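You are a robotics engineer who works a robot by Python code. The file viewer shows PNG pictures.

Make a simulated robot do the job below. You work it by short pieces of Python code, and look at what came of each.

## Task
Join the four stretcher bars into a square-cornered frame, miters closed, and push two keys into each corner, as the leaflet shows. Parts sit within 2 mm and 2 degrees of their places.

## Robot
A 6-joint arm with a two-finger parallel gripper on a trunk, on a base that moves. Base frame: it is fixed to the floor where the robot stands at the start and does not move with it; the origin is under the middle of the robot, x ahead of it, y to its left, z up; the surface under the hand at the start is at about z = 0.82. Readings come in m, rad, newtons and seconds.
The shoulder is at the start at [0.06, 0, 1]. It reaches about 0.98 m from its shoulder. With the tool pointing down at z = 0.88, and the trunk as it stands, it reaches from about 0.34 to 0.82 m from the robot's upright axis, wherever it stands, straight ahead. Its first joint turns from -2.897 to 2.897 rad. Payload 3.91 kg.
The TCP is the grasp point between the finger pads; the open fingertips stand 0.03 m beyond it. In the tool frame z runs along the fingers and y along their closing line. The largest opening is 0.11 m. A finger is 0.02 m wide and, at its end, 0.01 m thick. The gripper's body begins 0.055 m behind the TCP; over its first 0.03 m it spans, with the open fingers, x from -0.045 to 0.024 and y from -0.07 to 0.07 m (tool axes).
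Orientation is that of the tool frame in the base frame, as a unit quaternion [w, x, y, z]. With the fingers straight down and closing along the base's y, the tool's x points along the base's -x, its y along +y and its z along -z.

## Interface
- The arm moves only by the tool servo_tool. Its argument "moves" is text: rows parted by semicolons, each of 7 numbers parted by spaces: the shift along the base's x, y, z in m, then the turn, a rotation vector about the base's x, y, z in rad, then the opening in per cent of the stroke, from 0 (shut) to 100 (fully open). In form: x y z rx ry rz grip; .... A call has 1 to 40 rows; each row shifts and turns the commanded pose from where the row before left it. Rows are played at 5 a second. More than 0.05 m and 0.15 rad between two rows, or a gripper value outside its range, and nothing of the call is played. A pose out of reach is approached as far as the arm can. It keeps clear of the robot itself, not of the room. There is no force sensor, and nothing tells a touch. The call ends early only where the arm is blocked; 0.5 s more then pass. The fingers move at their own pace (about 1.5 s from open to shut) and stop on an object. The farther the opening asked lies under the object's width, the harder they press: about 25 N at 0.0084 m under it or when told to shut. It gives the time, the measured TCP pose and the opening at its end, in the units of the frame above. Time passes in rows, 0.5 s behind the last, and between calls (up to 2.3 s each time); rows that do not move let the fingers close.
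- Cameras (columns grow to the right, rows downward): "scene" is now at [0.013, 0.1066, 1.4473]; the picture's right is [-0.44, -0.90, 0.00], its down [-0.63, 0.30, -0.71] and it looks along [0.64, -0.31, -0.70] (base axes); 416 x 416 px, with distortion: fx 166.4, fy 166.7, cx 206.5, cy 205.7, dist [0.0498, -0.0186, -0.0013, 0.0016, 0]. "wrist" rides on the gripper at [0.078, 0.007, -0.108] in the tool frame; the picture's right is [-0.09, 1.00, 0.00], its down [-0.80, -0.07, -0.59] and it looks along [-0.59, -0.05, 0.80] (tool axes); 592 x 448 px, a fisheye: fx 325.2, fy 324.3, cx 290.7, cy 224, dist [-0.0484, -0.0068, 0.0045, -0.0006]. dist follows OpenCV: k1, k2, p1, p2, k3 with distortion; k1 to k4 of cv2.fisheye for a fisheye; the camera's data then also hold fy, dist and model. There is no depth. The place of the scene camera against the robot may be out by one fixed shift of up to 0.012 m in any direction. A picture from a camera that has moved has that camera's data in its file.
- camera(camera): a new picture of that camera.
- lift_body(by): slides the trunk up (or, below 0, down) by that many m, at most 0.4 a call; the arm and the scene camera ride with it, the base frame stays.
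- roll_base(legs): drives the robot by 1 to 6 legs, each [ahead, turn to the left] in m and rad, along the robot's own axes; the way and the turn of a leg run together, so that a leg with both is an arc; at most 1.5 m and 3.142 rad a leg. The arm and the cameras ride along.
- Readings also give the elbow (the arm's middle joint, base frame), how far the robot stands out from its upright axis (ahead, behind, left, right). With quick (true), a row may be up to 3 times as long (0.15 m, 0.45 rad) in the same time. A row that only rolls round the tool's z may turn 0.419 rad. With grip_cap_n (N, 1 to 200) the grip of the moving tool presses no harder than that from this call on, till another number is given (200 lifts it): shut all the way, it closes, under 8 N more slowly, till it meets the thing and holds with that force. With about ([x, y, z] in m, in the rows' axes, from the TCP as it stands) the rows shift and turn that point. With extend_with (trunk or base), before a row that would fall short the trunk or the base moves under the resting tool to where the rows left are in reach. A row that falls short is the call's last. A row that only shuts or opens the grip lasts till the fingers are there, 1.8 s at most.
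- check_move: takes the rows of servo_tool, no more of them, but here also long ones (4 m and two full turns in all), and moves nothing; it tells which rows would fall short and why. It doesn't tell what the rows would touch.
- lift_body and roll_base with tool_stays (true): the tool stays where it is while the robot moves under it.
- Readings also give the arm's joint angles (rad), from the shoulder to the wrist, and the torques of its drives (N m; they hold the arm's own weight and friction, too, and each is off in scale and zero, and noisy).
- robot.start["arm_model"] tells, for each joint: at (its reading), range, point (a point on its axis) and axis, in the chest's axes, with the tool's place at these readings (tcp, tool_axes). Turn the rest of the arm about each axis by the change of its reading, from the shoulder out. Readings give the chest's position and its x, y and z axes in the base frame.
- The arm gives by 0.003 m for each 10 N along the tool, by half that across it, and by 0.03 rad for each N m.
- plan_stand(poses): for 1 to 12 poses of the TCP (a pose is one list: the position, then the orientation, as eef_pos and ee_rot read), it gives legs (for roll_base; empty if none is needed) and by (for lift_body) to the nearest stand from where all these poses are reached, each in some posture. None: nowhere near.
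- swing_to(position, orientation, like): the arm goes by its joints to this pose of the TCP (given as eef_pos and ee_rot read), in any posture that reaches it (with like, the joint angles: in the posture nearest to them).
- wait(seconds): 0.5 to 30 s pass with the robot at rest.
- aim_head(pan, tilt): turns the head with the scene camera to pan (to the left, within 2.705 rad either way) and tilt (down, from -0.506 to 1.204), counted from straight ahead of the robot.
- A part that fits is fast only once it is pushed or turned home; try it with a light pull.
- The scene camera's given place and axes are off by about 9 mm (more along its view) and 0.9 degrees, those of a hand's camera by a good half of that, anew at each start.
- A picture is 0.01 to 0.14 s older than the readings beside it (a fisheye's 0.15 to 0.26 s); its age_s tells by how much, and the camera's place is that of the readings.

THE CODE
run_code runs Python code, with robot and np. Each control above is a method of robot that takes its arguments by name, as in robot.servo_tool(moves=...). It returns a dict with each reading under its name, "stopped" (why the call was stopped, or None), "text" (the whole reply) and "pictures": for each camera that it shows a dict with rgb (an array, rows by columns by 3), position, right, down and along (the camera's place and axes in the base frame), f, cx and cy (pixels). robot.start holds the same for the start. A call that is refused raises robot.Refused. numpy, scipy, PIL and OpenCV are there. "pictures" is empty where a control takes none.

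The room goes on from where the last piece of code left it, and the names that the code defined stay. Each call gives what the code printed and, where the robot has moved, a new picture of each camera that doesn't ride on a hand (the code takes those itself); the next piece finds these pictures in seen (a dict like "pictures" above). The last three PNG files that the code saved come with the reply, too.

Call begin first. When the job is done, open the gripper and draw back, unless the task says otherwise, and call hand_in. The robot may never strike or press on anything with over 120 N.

Request:
begin()

```text
The code runs in /workdir/runs/start0.
clock: 0.0
eef_pos: [0.3516, -0.3178, 1.0787]
ee_rot: [0.001, 0.0, 1.0, 0.0]
opening: 0.1101
joint angles: [0.829, 0.098, 0.0, 1.876, 0.0, 1.168, -0.829]
joint torques: [0.17, -14.5, 0.34, -8.29, -0.01, -0.09, 0.04]
elbow: [0.112, -0.0548, 1.3957]
trunk travel left (down, up): [-0.425, 0.185]
robot x, y, heading: [-0.0008, 0.0, 0.001]
stands out: [0.407, 0.26, 0.263, 0.388]
chest position: [0.0003, -0.0011, 1.0002]
chest axes: [[1.0, 0.0001, 0.0], [-0.0001, 1.0, 0.0], [0.0, 0.0, 1.0]]
head pan, tilt: [-0.45, 0.775]
at 0 s; pictures: scene
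```

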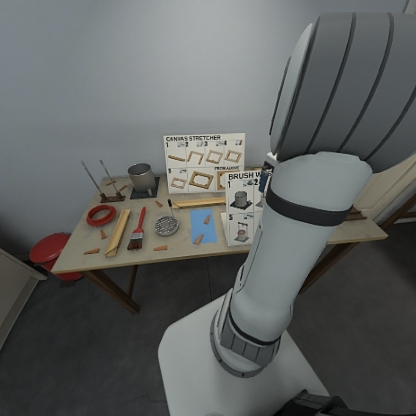

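```python
from PIL import Image
import cv2, json
print({k:v for k,v in robot.start.items() if k not in('pictures',)})
r=robot.camera(camera='wrist')
p=r['pictures']['wrist']
print({k:v for k,v in p.items() if k!='rgb'})
Image.fromarray(p['rgb']).resize((1184,896),Image.LANCZOS).save('w.png')
s=robot.start['pictures']['scene']
print({k:v for k,v in s.items() if k!='rgb'})
Image.fromarray(s['rgb']).resize((1248,1248),Image.LANCZOS).save('s.png')
```

```text
{'stopped': None, 'text': 'clock: 0.0\neef_pos: [0.3516, -0.3178, 1.0787]\nee_rot: [0.001, 0.0, 1.0, 0.0]\nopening: 0.1101\njoint angles: [0.829, 0.098, 0.0, 1.876, 0.0, 1.168, -0.829]\njoint torques: [0.17, -14.5, 0.34, -8.29, -0.01, -0.09, 0.04]\nelbow: [0.112, -0.0548, 1.3957]\ntrunk travel left (down, up): [-0.425, 0.185]\nrobot x, y, heading: [-0.0008, 0.0, 0.001]\nstands out: [0.407, 0.26, 0.263, 0.388]\nchest position: [0.0003, -0.0011, 1.0002]\nchest axes: [[1.0, 0.0001, 0.0], [-0.0001, 1.0, 0.0], [0.0, 0.0, 1.0]]\nhead pan, tilt: [-0.45, 0.775]', 'clock': 0.0, 'eef_pos': [0.3516, -0.3178, 1.0787], 'ee_rot': [0.001, 0.0, 1.0, 0.0], 'opening': 0.1101, 'joint angles': [0.829, 0.098, 0.0, 1.876, 0.0, 1.168, -0.829], 'joint torques': [0.17, -14.5, 0.34, -8.29, -0.01, -0.09, 0.04], 'elbow': [0.112, -0.0548, 1.3957], 'trunk travel left (down, up)': [-0.425, 0.185], 'robot x, y, heading': [-0.0008, 0.0, 0.001], 'stands out': [0.407, 0.26, 0.263, 0.388], 'chest position': [0.0003, -0.0011, 1.0002], 'chest axes': [[1.0, 0.0001, 0.0], [-0.0001, 1.0, 0.0], [0.0, 0.0, 1.0]], 'head pan, tilt': [-0.45, 0.775], 'arm_model': {'at': [0.82833, 0.09756, 0.0, 1.87588, -0.00017, 1.16815, -0.82833], 'range': [[-2.86234, 2.86234], [-1.46608, 2.05949], [0.0, 0.0], [0.03491, 2.56563], [-2.86234, 2.86234], [-2.00713, 2.00713], [-3.00197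, 3.00197]], 'point': [[0.06, 0.0, -0.1598], [0.06, 0.0, 0.0002], [0.0679, -0.0086, 0.1196], [0.1117, -0.0564, 0.3946], [0.1954, -0.1476, 0.3829], [0.3519, -0.3182, 0.2843], [0.3519, -0.3182, 0.2143]], 'axis': [[0.0, 0.0, -1.0], [0.7368, 0.6761, 0.0], [0.0, 0.0, 0.0], [0.7368, 0.6761, 0.0], [0.622, -0.6778, -0.3919], [0.7368, 0.6762, -0.0001], [-0.0001, 0.0, -1.0]], 'slides': [False, False, False, False, False, False, False], 'tcp': [0.3519, -0.3181, 0.0793], 'tool_axes': [[-1.0, -0.0001, 0.0001], [-0.0001, 1.0, 0.0], [-0.0001, 0.0, -1.0]]}}
{'position': array([ 0.2738, -0.3117,  1.1869]), 'right': array([8.700e-02, 9.962e-01, 2.000e-04]), 'down': array([ 0.8015, -0.0702,  0.5938]), 'along': array([ 0.5916, -0.0515, -0.8046]), 'f': 325.2, 'cx': 290.7, 'cy': 224.0, 'fy': 324.3, 'dist': array([-0.0484, -0.0068,  0.0045, -0.0006]), 'model': 'fisheye', 'age_s': 0.22}
{'position': array([0.013 , 0.1066, 1.4473]), 'right': array([-0.4354, -0.9003,  0.    ]), 'down': array([-0.6304,  0.3049, -0.7139]), 'along': array([ 0.6427, -0.3108, -0.7003]), 'f': 166.4, 'cx': 206.5, 'cy': 205.7, 'fy': 166.7, 'dist': array([ 0.0498, -0.0186, -0.0013,  0.0016,  0.    ]), 'model': 'radial', 'age_s': 0.093}
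at 0 s; pictures: w.png, s.png
```

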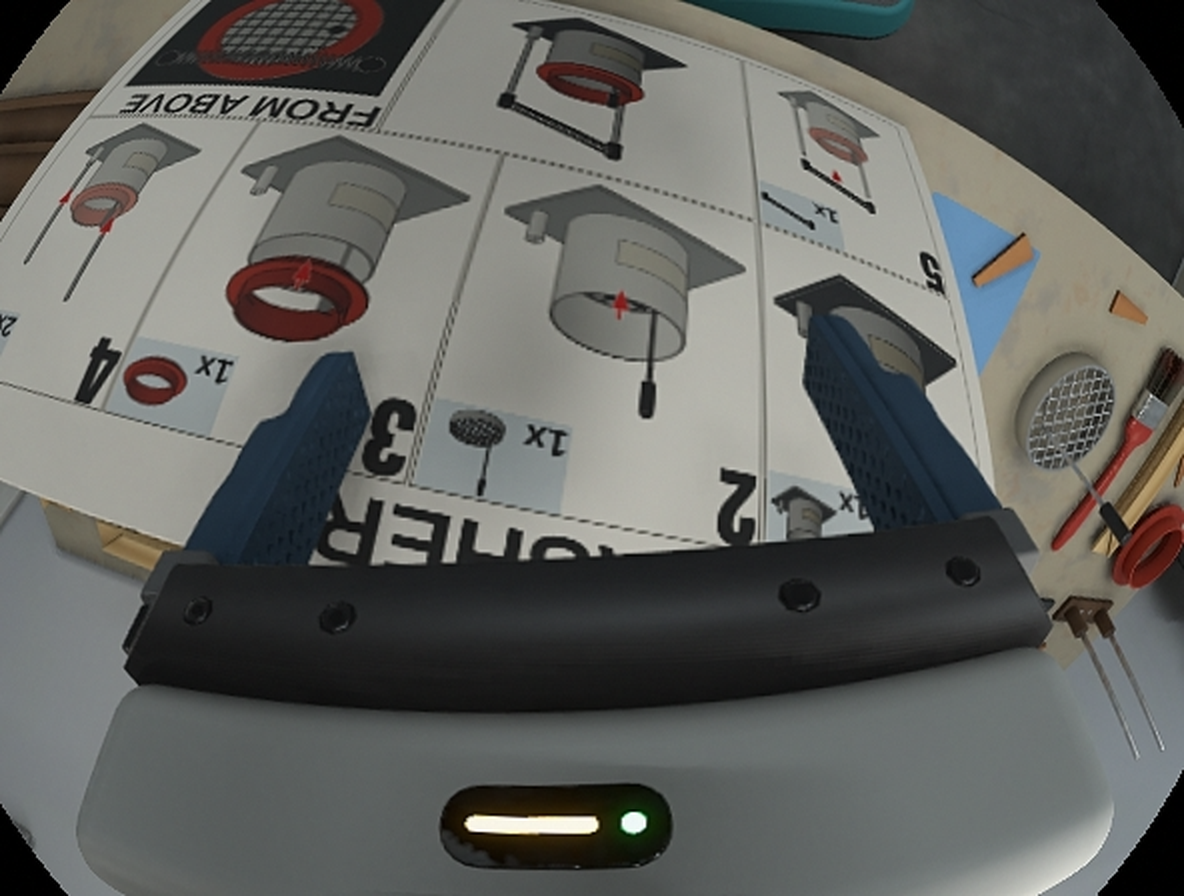

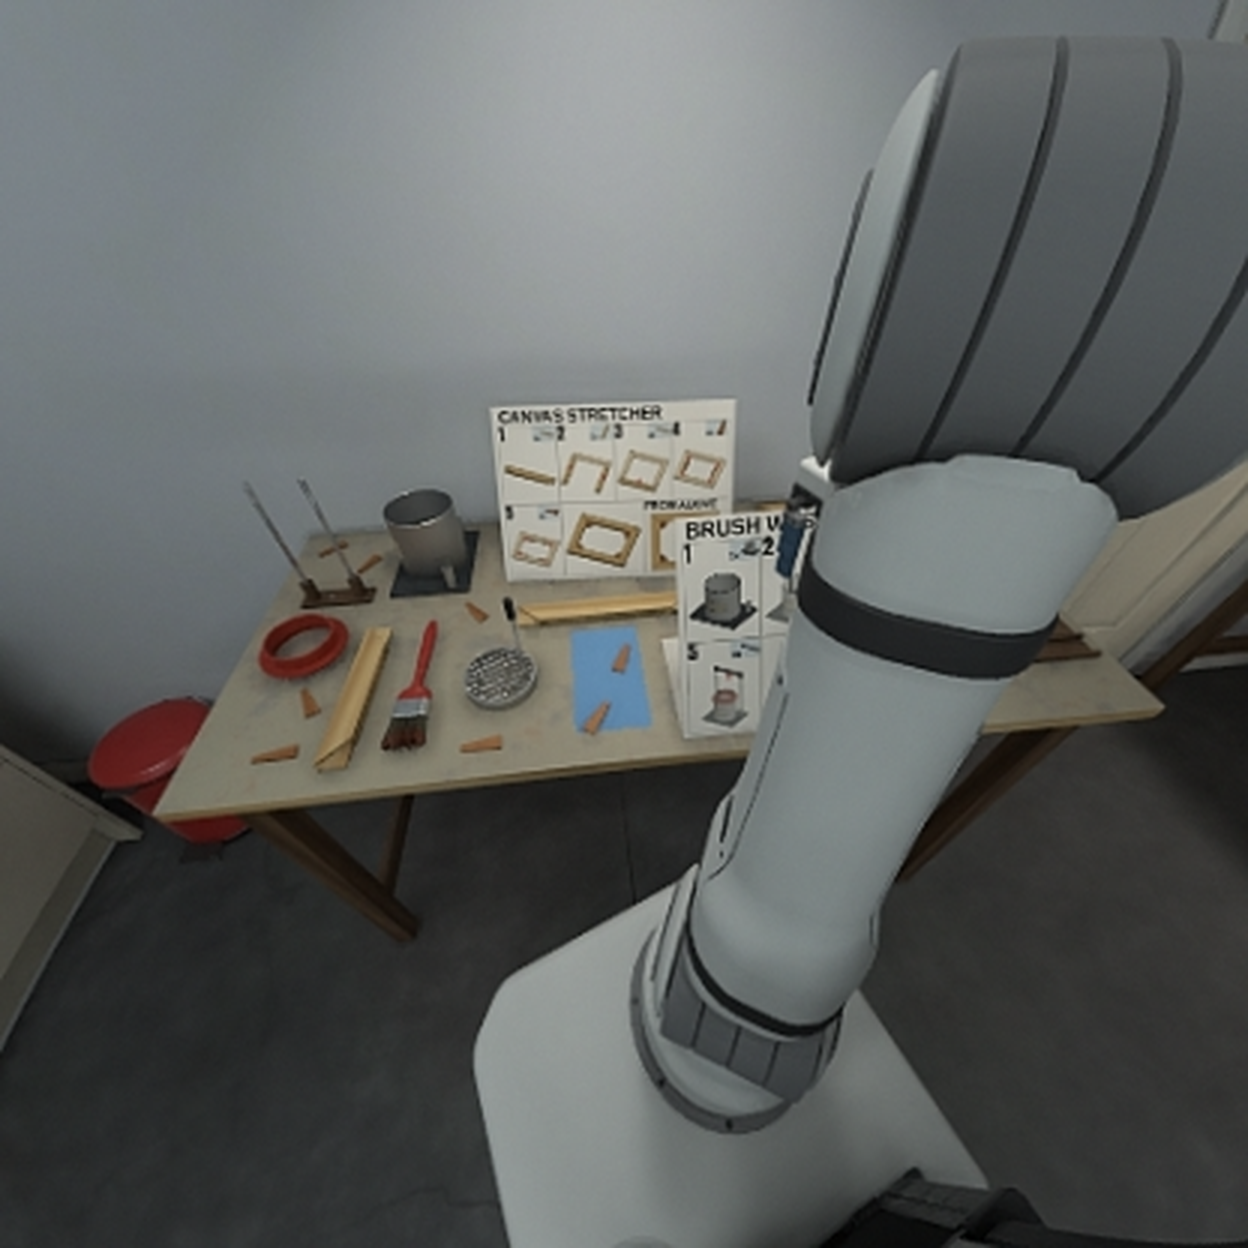

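```python
from scipy.spatial.transform import Rotation as Rot
import time
np.set_printoptions(precision=4,suppress=True,linewidth=150)
def camR(p): 
    M=np.stack([p['right'],p['down'],p['along']],1).astype(float)
    u,s,vt=np.linalg.svd(M); return u@vt
def proj(p,P):
    P=np.asarray(P,float); sh=P.shape[:-1]
    X=(P.reshape(-1,3)-p['position'])@camR(p)
    d=p['dist']
    if p['model']=='fisheye':
        r=np.hypot(X[:,0],X[:,1])+1e-12; th=np.arctan2(r,X[:,2])
        td=th*(1+d[0]*th**2+d[1]*th**4+d[2]*th**6+d[3]*th**8)
        u=X[:,0]/r*td; v=X[:,1]/r*td
        bad=th>1.35
    else:
        z=np.maximum(X[:,2],1e-6); x=X[:,0]/z;y=X[:,1]/z;r2=x*x+y*y
        k=1+d[0]*r2+d[1]*r2**2+d[4]*r2**3
        u=x*k+2*d[2]*x*y+d[3]*(r2+2*x*x); v=y*k+d[2]*(r2+2*y*y)+2*d[3]*x*y
        bad=(X[:,2]<=0)|(r2>3.6)
    o=np.stack([u*p['f']+p['cx'],v*p['fy']+p['cy']],1); o[bad]=-1e4
    return o.reshape(sh+(2,))
def ray(p,uv):
    uv=np.asarray(uv,float).reshape(-1,2); d=p['dist']
    x=(uv[:,0]-p['cx'])/p['f']; y=(uv[:,1]-p['cy'])/p['fy']
    if p['model']=='fisheye':
        td=np.hypot(x,y)+1e-12; th=td.copy()
        for i in range(30): th=td/(1+d[0]*th**2+d[1]*th**4+d[2]*th**6+d[3]*th**8)
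        X=np.stack([x/td*np.sin(th),y/td*np.sin(th),np.cos(th)],1)
    else:
        q=cv2.undistortPoints(np.stack([x,y],1)[:,None],np.eye(3),np.array(d,float))[:,0]
        X=np.c_[q,np.ones(len(q))]; X/=np.linalg.norm(X,axis=1)[:,None]
    return X@camR(p).T
def hit(p,uv,z=0.82):
    D=ray(p,uv); t=(z-p['position'][2])/D[:,2]
    return p['position']+D*t[:,None]
def ortho(p,x0,x1,y0,y1,z=0.82,res=0.001,grid=0.1):
    xs=np.arange(x1,x0,-res); ys=np.arange(y1,y0,-res)
    X,Y=np.meshgrid(xs,ys,indexing='ij')
    uv=proj(p,np.stack([X,Y,np.full_like(X,z)],-1)).astype(np.float32)
    im=cv2.remap(p['rgb'],uv[...,0],uv[...,1],cv2.INTER_CUBIC)
    if grid:
        for x in np.arange(np.ceil(x0/grid)*grid,x1,grid):
            r=int(round((x1-x)/res)); im[min(r,len(im)-1),::4]=(0,255,255); cv2.putText(im,'%.2f'%x,(2,r-2),0,0.4,(255,255,0),1)
        for y in np.arange(np.ceil(y0/grid)*grid,y1,grid):
            c=int(round((y1-y)/res)); im[::4,min(c,im.shape[1]-1)]=(0,255,255); cv2.putText(im,'%.2f'%y,(c+2,12),0,0.4,(255,255,0),1)
    return im
def save(im,name,s=1):
    I=Image.fromarray(np.ascontiguousarray(im))
    if s!=1: I=I.resize((int(I.width*s),int(I.height*s)),Image.LANCZOS)
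    I.save(name)
save(ortho(s,0,1.2,-1.1,0.8,res=0.0016),'o.png')
```

```text
at 0 s; pictures: o.png
```

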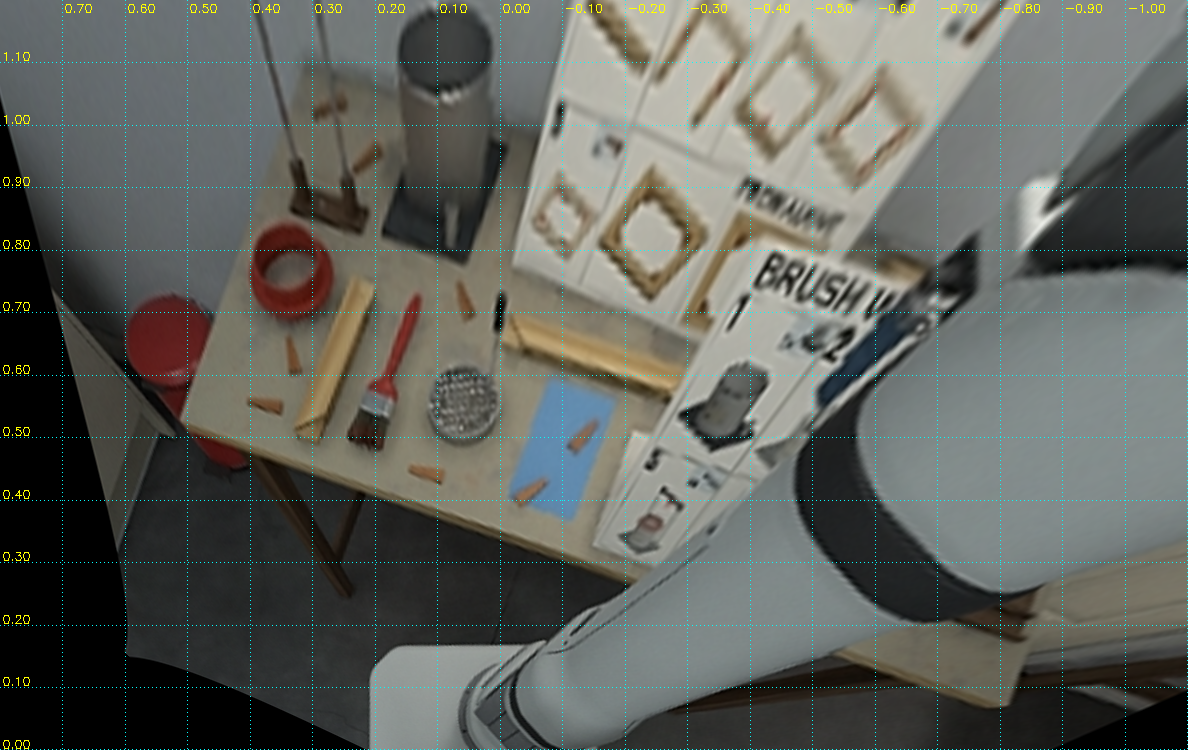

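```python
S={'r':robot.start,'grip':100}
def q2R(q): return Rot.from_quat([q[1],q[2],q[3],q[0]]).as_matrix()
def R2q(R):
    q=Rot.from_matrix(R).as_quat(); return [q[3],q[0],q[1],q[2]]
def pose(): 
    r=S['r']; return np.array(r['eef_pos']),q2R(r['ee_rot'])
R0=np.diag([-1.,1,-1])
def Rz(a): return Rot.from_euler('z',a,degrees=True).as_matrix()
def Ry(a): return Rot.from_euler('y',a,degrees=True).as_matrix()
def Rx(a): return Rot.from_euler('x',a,degrees=True).as_matrix()
def mkrows(dp,rv,g,step=0.03,rstep=0.12,nmin=1):
    n=int(max(nmin,np.ceil(np.linalg.norm(dp)/step),np.ceil(np.linalg.norm(rv)/rstep)))
    return [list(np.array(dp)/n)+list(np.array(rv)/n)+[g]]*n
def fmt(rows): return '; '.join(' '.join('%.6f'%v for v in r) for r in rows)
def play(rows,**kw):
    for i in range(0,len(rows),40):
        r=robot.servo_tool(moves=fmt(rows[i:i+40]),**kw); S['r']=r; S['grip']=rows[min(i+39,len(rows)-1)][6]
        if r['stopped']: print('STOPPED',r['stopped']); break
    return r
def st():
    r=S['r']; p,R=pose()
    print('t',r['clock'],'p',p,'eul',Rot.from_matrix(R@R0.T).as_euler('xyz',degrees=True).round(2),'open',r['opening'],'q',r['joint angles'],'tau',r['joint torques'])
def goto(p=None,R=None,g=None,step=0.03,rstep=0.12,**kw):
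    p0,Rc=pose()
    if g is None: g=S['grip']
    dp=np.zeros(3) if p is None else np.array(p)-p0
    rv=np.zeros(3) if R is None else Rot.from_matrix(R@Rc.T).as_rotvec()
    return play(mkrows(dp,rv,g,step,rstep),**kw)
PICS=[]
def cam(c='wrist'):
    r=robot.camera(camera=c); p=r['pictures'][c]; p['tcp']=pose(); p['name']=c; PICS.append(p); p['id']=len(PICS)-1; return p
def show(p,name='w.png',s=2):
    im=p['rgb']
    save(im,name,s)
r=goto([0.35,-0.318,1.25]); st(); print(r['text'])
r=goto([0.42,0.15,1.25]); st()
S['r']=robot.aim_head(pan=-0.7,tilt=0.85)
s1=cam('scene'); save(s1['rgb'],'s.png',3)
w=cam(); save(w['rgb'][::-1,::-1],'w.png',2)
```

```text
t 1.6 p [ 0.3502 -0.3185  1.251 ] eul [-0.11 -0.11  0.  ] open 0.1101 q [0.833, 0.063, 0.0, 1.452, 0.0, 1.625, -0.833] tau [0.08, -12.84, 0.21, -8.6, -0.07, -0.04, 0.09]
clock: 1.6
eef_pos: [0.3502, -0.3185, 1.251]
ee_rot: [0.001, 0.0, 1.0, -0.001]
opening: 0.1101
joint angles: [0.833, 0.063, 0.0, 1.452, 0.0, 1.625, -0.833]
joint torques: [0.08, -12.84, 0.21, -8.6, -0.07, -0.04, 0.09]
elbow: [0.1034, -0.045, 1.3953]
joints allow a turn about the tool's z of: [3.84, -2.094]
trunk travel left (down, up): [-0.425, 0.185]
robot x, y, heading: [-0.0008, 0.0, 0.001]
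stands out: [0.405, 0.26, 0.263, 0.388]
chest position: [0.0002, -0.001, 1.0002]
chest axes: [[1.0, 0.0001, 0.0001], [-0.0001, 1.0, -0.0001], [-0.0001, 0.0001, 1.0]]
head pan, tilt: [-0.45, 0.775]
t 5.3 p [0.4213 0.1497 1.25  ] eul [-0.11  0.    0.  ] open 0.1101 q [-0.396, -0.035, 0.0, 1.564, -0.002, 1.614, 0.396] tau [0.23, -11.76, 0.21, -8.14, 0.08, -0.16, 0.03]
at 6 s; pictures: scene, s.png, w.png
```

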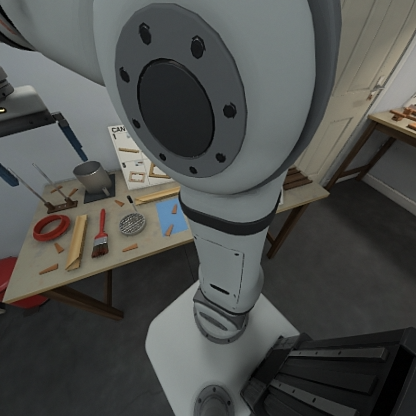

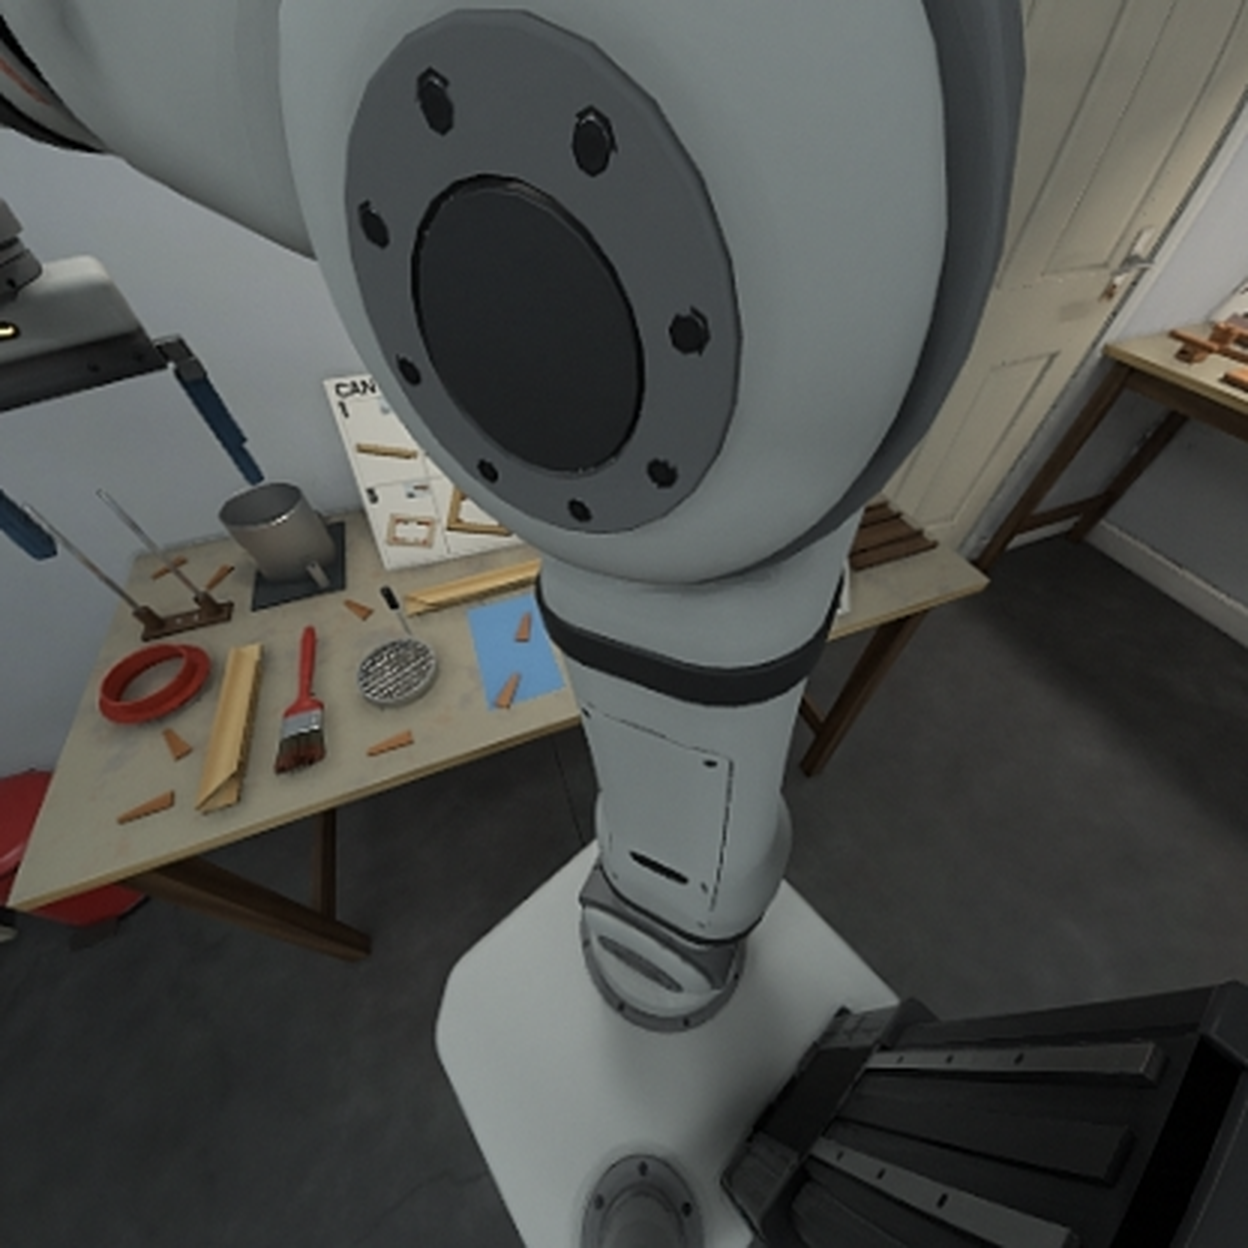

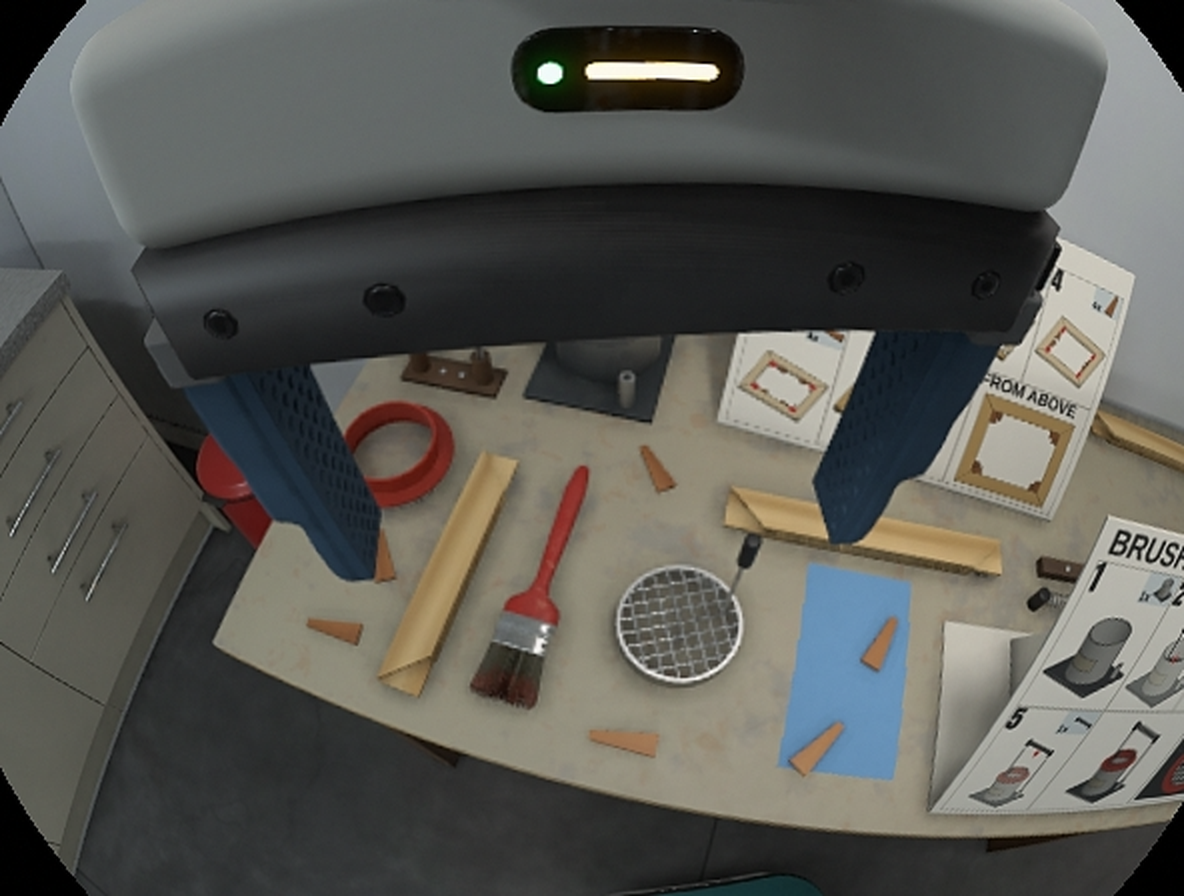

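```python
w=PICS[-1]; pt,Rt=w['tcp']
CAM_T=Rt.T@(w['position']-pt); CAM_R=Rt.T@camR(w); print(CAM_T,CAM_R)
def Rtool(yaw,pitch=0,roll=0):
    # yaw about base z; pitch>0 tips the fingers forward (away from the camera side)
    return Rz(yaw)@Ry(-pitch)@Rx(roll)@R0
def lookpose(target,dist,R,px=(290,120)):
    pp=dict(w); pp['right'],pp['down'],pp['along']=(R@CAM_R).T
    d=ray(pp,px)[0]; c=np.array(target)-d*dist
    return c-R@CAM_T
R=Rtool(-19,40)
p=lookpose([0.76,-0.22,0.97],0.36,R); print(p)
print(robot.check_move(moves=fmt([list(p-pose()[0])+list(Rot.from_matrix(R@pose()[1].T).as_rotvec())+[100]]))['text'])
```

```text
[ 0.0789  0.0077 -0.1081] [[-0.0858 -0.8019 -0.5912]
 [ 0.9963 -0.0695 -0.0503]
 [-0.0008 -0.5934  0.8049]]
[ 0.5955 -0.1609  1.1294]
every row is in reach
at 6 s; pictures: scene
```

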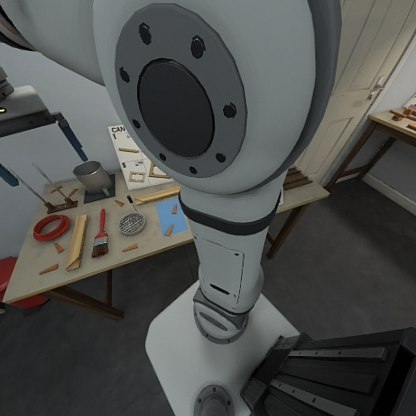

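```python
def tri(obs):
    A=np.zeros((3,3));b=np.zeros(3);L=[]
    for p,uv in obs:
        d=ray(p,uv)[0]; M=np.eye(3)-np.outer(d,d); A+=M;b+=M@p['position'];L.append((M,p['position']))
    X=np.linalg.solve(A,b); return X,[round(float(np.linalg.norm(M@(X-c))),4) for M,c in L]
def un(u,v,s=2): return (591-((u+.5)/s-.5),447-((v+.5)/s-.5))
print(tri([(s,(677/3,518/3)),(w,un(1108,517))]))
print(tri([(s,(736/3,399/3)),(w,un(1135,273))]))
print(tri([(s,(685/3,738/3)),(w,un(930,810))]))
print(tri([(s,(506/3,582/3)),(w,un(718,422))]))
print(hit(w,[un(1050,519),un(718,422),un(213,642)]))
```

```text
(array([ 0.4642, -0.1881,  1.0864]), [0.0092, 0.0092])
(array([ 0.736 , -0.4693,  1.0877]), [0.01, 0.01])
(array([ 0.3205, -0.1386,  0.8211]), [0.0091, 0.0091])
(array([ 0.7564, -0.0091,  0.8281]), [0.0062, 0.0062])
[[ 0.5873 -0.3896  0.82  ]
 [ 0.7593 -0.0053  0.82  ]
 [ 0.5315  0.5248  0.82  ]]
at 6 s; pictures: none, as the robot has not moved
```

```python
def planeview(p,O,ex,ey,W,H,res):
    a=np.arange(0,W,res);b=np.arange(0,H,res)
    P=np.array(O)+a[None,:,None]*np.array(ex)+b[:,None,None]*np.array(ey)
    uv=proj(p,P).astype(np.float32)
    return cv2.remap(p['rgb'],uv[...,0],uv[...,1],cv2.INTER_CUBIC)
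R=Rtool(-19,35)
p=lookpose([0.76,-0.22,0.97],0.36,R); print(p)
goto([p[0],p[1],1.25],R); goto(p,R); st()
w2=cam(); save(w2['rgb'][::-1,::-1],'w.png',2)
```

```text
[ 0.6093 -0.1657  1.144 ]
t 10.8 p [ 0.6095 -0.1657  1.1426] eul [  0.32 -35.14 -19.3 ] open 0.1101 q [0.283, 0.136, 0.0, 1.752, -0.044, 0.639, 0.08] tau [-0.14, -16.56, 0.25, -9.24, -0.03, -0.75, 0.06]
at 11 s; pictures: scene, w.png
```

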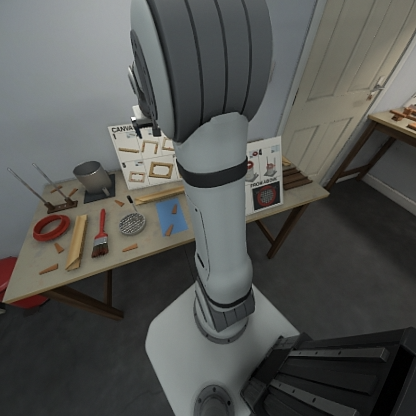

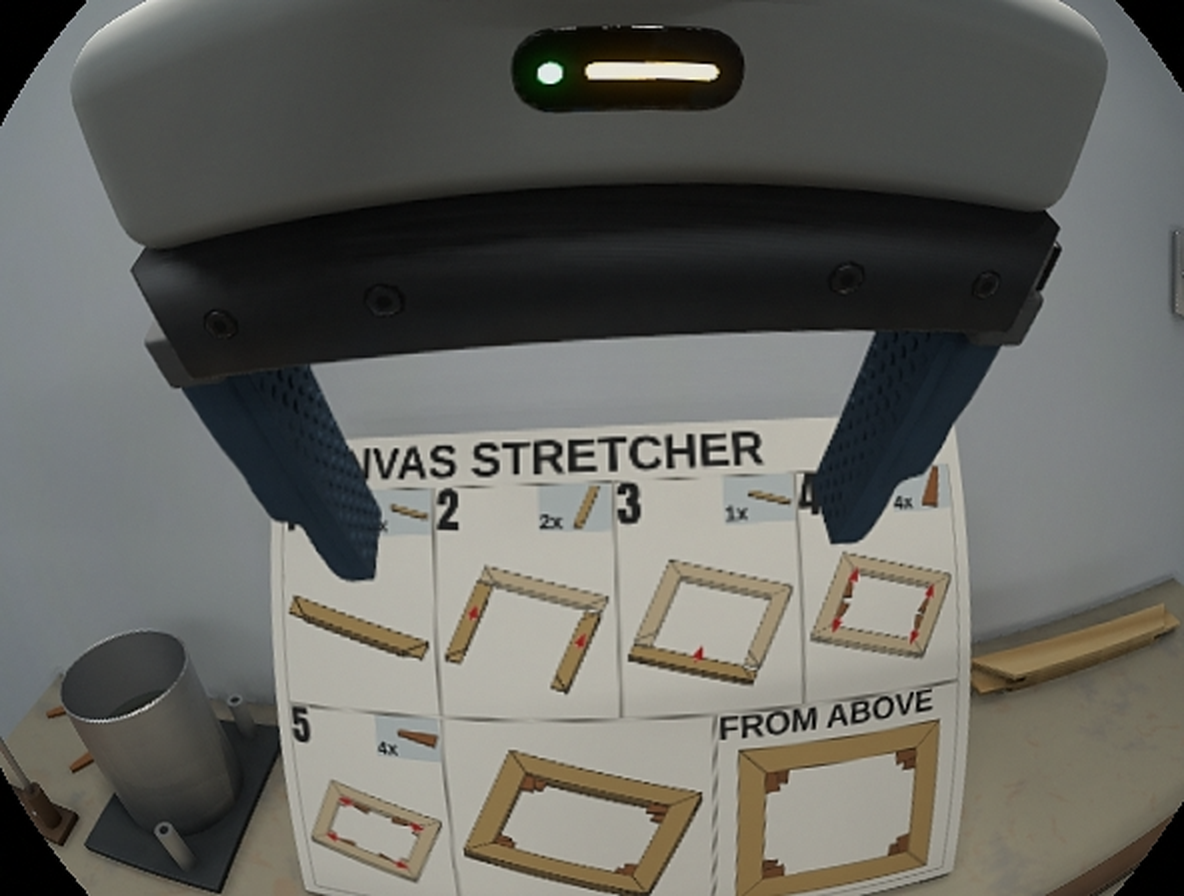

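```python
LBL=np.array([0.759,-0.005,0.82]); LBR=np.array([0.587,-0.39,0.82]); LTR=np.array([0.738,-0.46,1.088])
lex=(LBR-LBL); LW=np.linalg.norm(lex); lex/=LW; lup=LTR-LBR; lup-=lex*(lup@lex); LH=np.linalg.norm(lup); lup/=LH
ln=np.cross(lex,lup); print(LW,LH,ln)
R=Rtool(-24,30)
LV=[]
for a,b in [(0.12,0.21),(0.31,0.21)]:
    T=LBL+lex*a+lup*b
    p=lookpose(T,0.22,R,(290,140)); tip=p+R[:,2]*0.03
    print(p,'tip clearance',(tip-LBL)@ln,'cam',p+R@CAM_T)
    goto(p,R); robot.wait(seconds=0.5); x=cam(); LV.append(x)
    save(planeview(x,T-lex*0.13+lup*0.09,lex,-lup,0.26,0.2,0.0002),'l%d.png'%len(LV))
```

```text
0.42167404473123554 0.3154673053142524 [-0.7756  0.3465  0.5275]
[ 0.7658 -0.1401  1.0813] tip clearance 0.059353298056594235 cam [ 0.6571 -0.0832  1.1355]
[ 0.6883 -0.3135  1.0813] tip clearance 0.05935329805659422 cam [ 0.5796 -0.2567  1.1355]
at 15 s; pictures: scene, l1.png, l2.png
```

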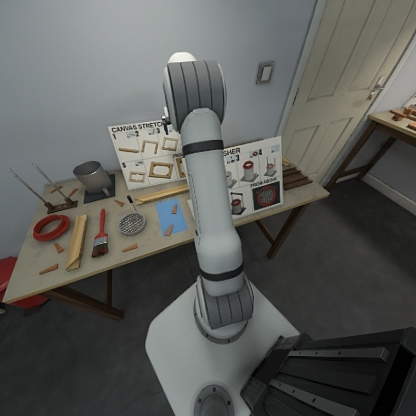

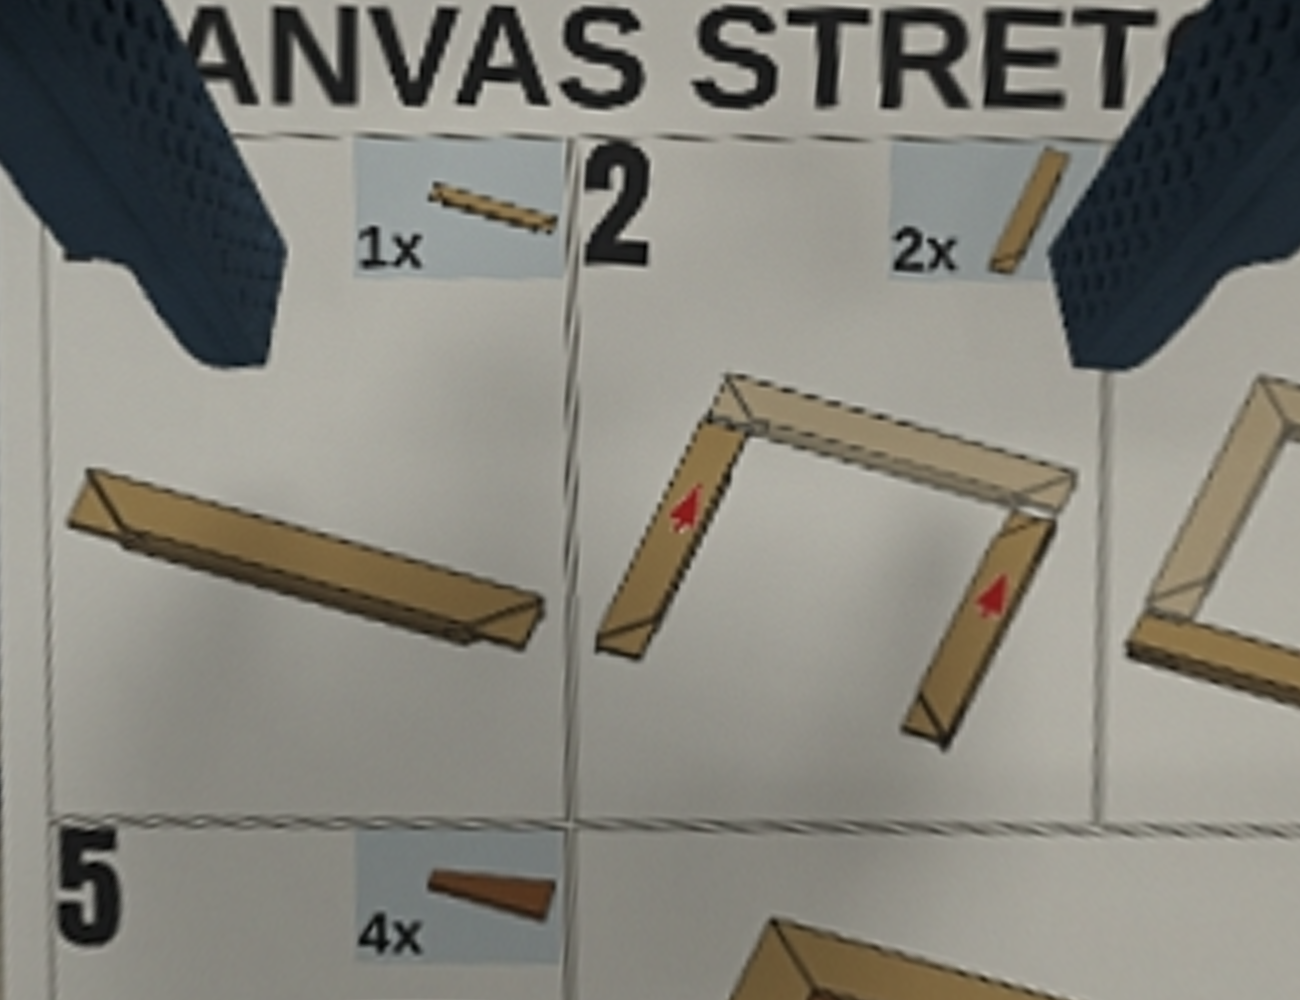

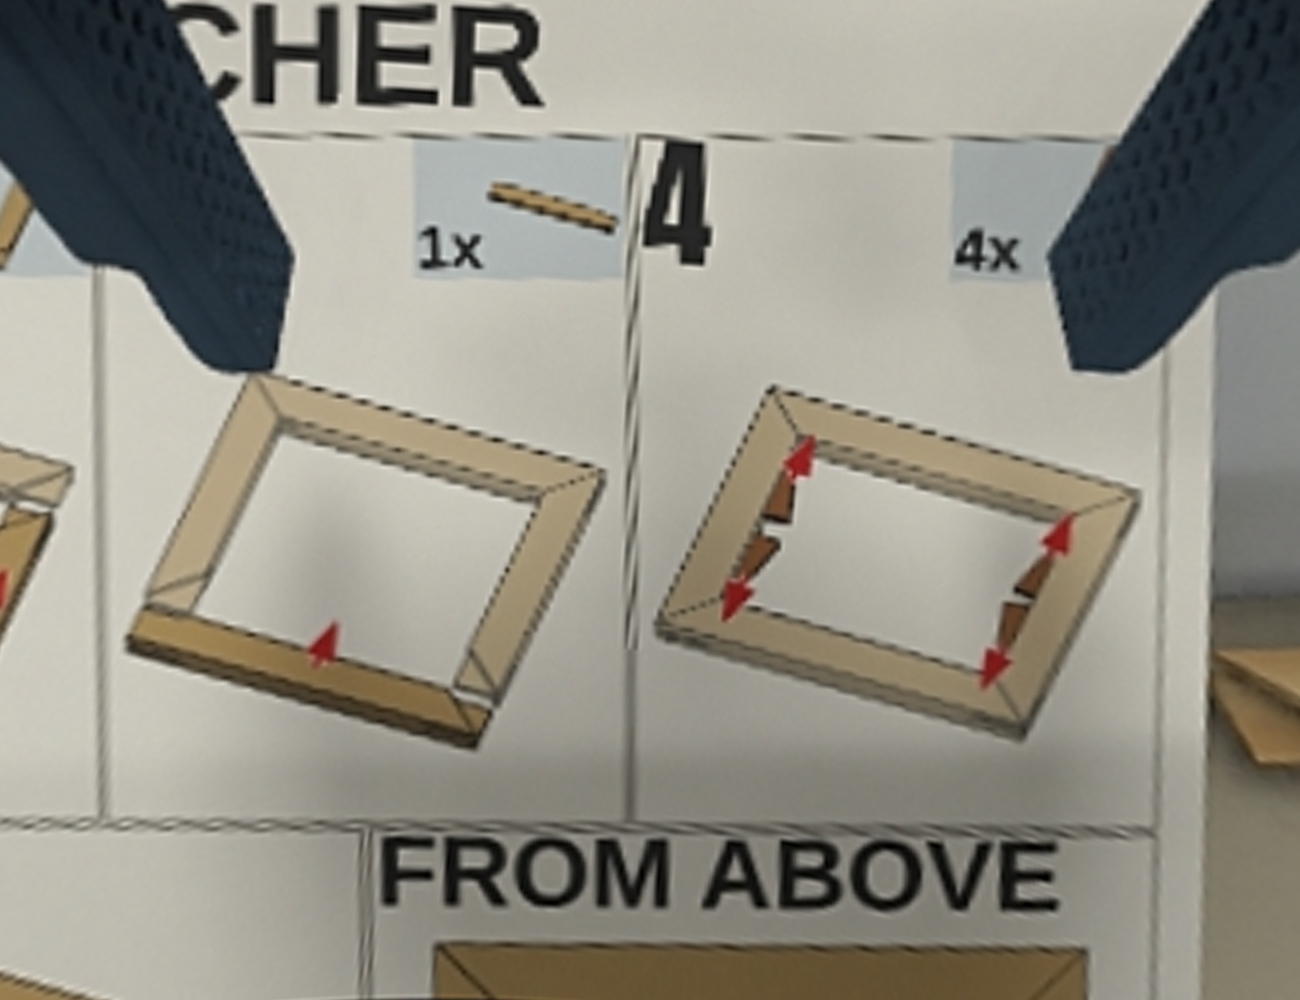

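```python
R=Rtool(-24,12)
for a,b in [(0.32,0.085),(0.12,0.085)]:
    T=LBL+lex*a+lup*b
    p=lookpose(T,0.23,R,(290,140)); tip=p+R[:,2]*0.03
    print(p,'tip clearance',(tip-LBL)@ln,'cam',p+R@CAM_T, 'body', (p+R@np.array([-0.045,0,-0.055])-LBL)@ln)
    goto(p,R); robot.wait(seconds=0.5); x=cam(); LV.append(x)
    save(planeview(x,T-lex*0.13+lup*0.075,lex,-lup,0.26,0.17,0.0002),'l%d.png'%len(LV))
```

```text
[ 0.6447 -0.3046  0.9947] tip clearance 0.05620317094573833 cam [ 0.5568 -0.257   1.0841] body 0.08261918109368648
[ 0.7263 -0.122   0.9947] tip clearance 0.05620317094573837 cam [ 0.6384 -0.0744  1.0841] body 0.08261918109368653
at 19 s; pictures: scene, l3.png, l4.png
```

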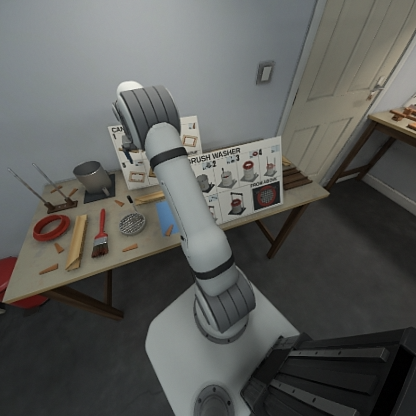

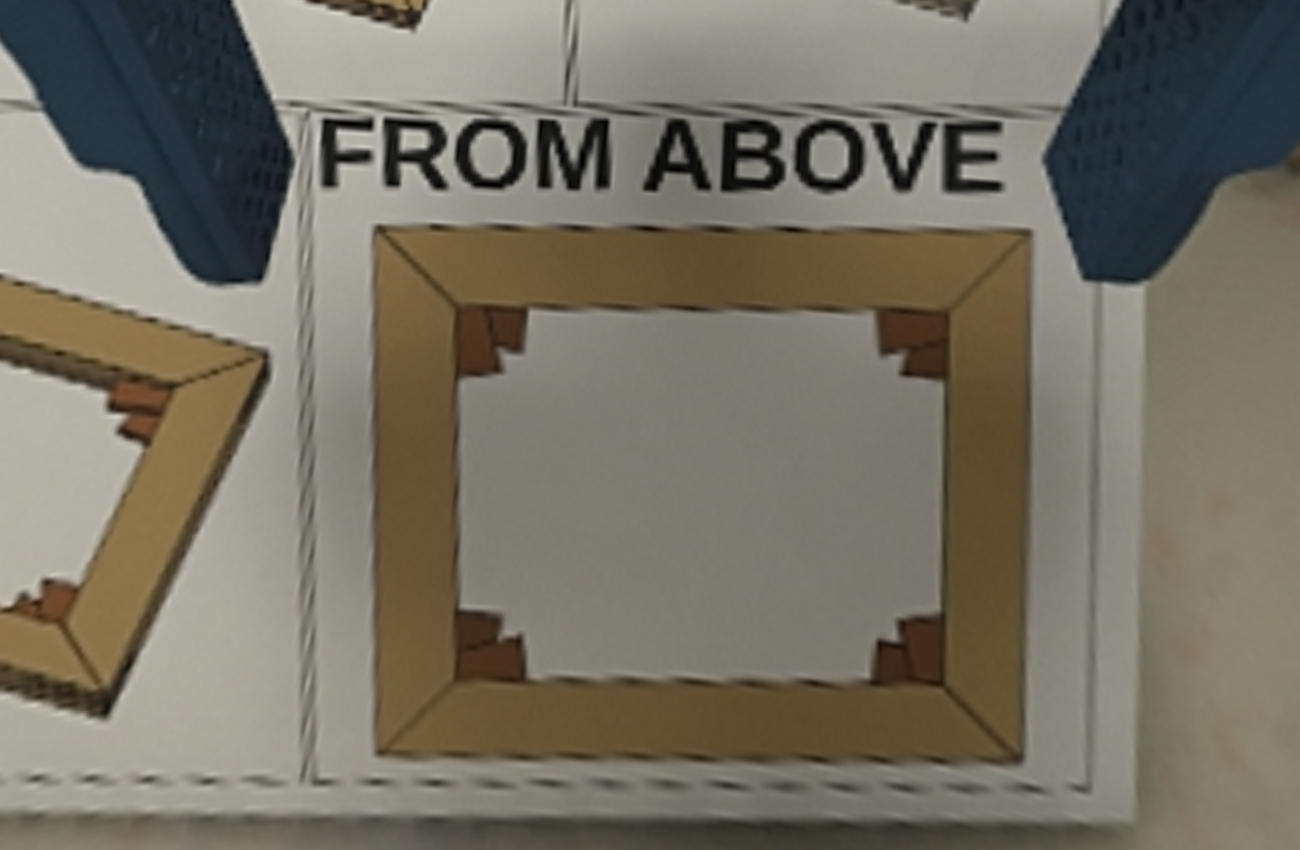

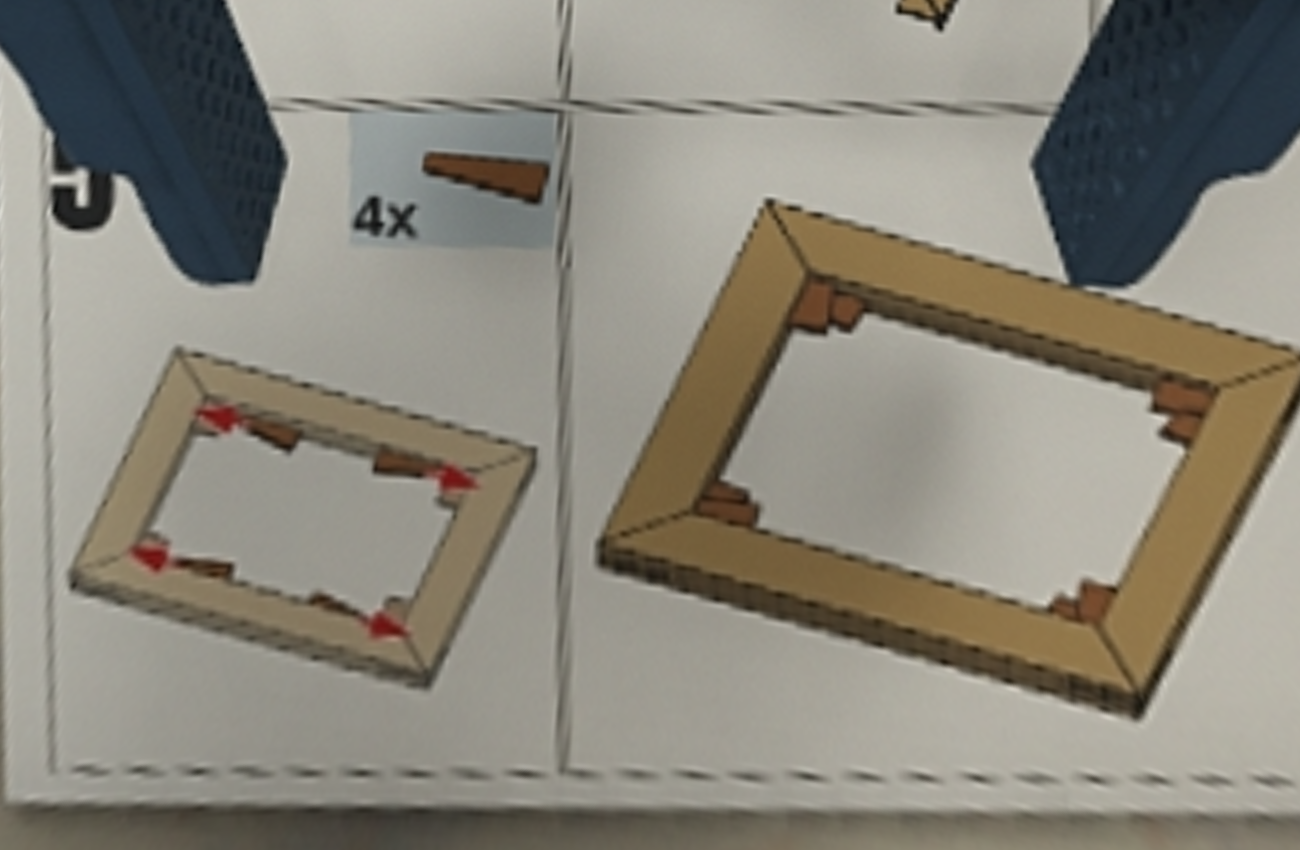

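```python
goto([0.66,-0.1,1.22],Rtool(-19,0))
SV=[]
for xy,yaw,pit in [((0.58,-0.3),-19,-15),((0.48,-0.55),-40,-15),((0.28,-0.65),-60,-15)]:
    goto([xy[0],xy[1],1.22],Rtool(yaw,pit)); st(); x=cam(); SV.append(x); save(x['rgb'][::-1,::-1],'v%d.png'%len(SV),2)
```

```text
t 22.7 p [ 0.6022 -0.2409  1.2164] eul [  0.15  10.27 -18.95] open 0.1101 q [0.414, 0.677, 0.0, 0.635, -0.014, 2.007, -0.089] tau [-0.19, -26.75, 0.05, -8.14, -0.15, 0.26, 0.09]
t 23.5 p [ 0.5897 -0.2662  1.2166] eul [ -0.03  10.27 -20.95] open 0.1101 q [0.461, 0.679, 0.0, 0.634, -0.017, 2.007, -0.099] tau [-0.34, -26.64, 0.28, -7.5, -0.07, 0.23, 0.02]
t 25.4 p [ 0.4691 -0.4176  1.2173] eul [  0.38  11.83 -36.03] open 0.1101 q [0.787, 0.654, 0.0, 0.679, -0.026, 2.011, -0.164] tau [0.26, -26.48, 0.27, -7.51, -0.16, 0.12, 0.05]
at 25 s; pictures: scene, v1.png, v2.png, v3.png
```

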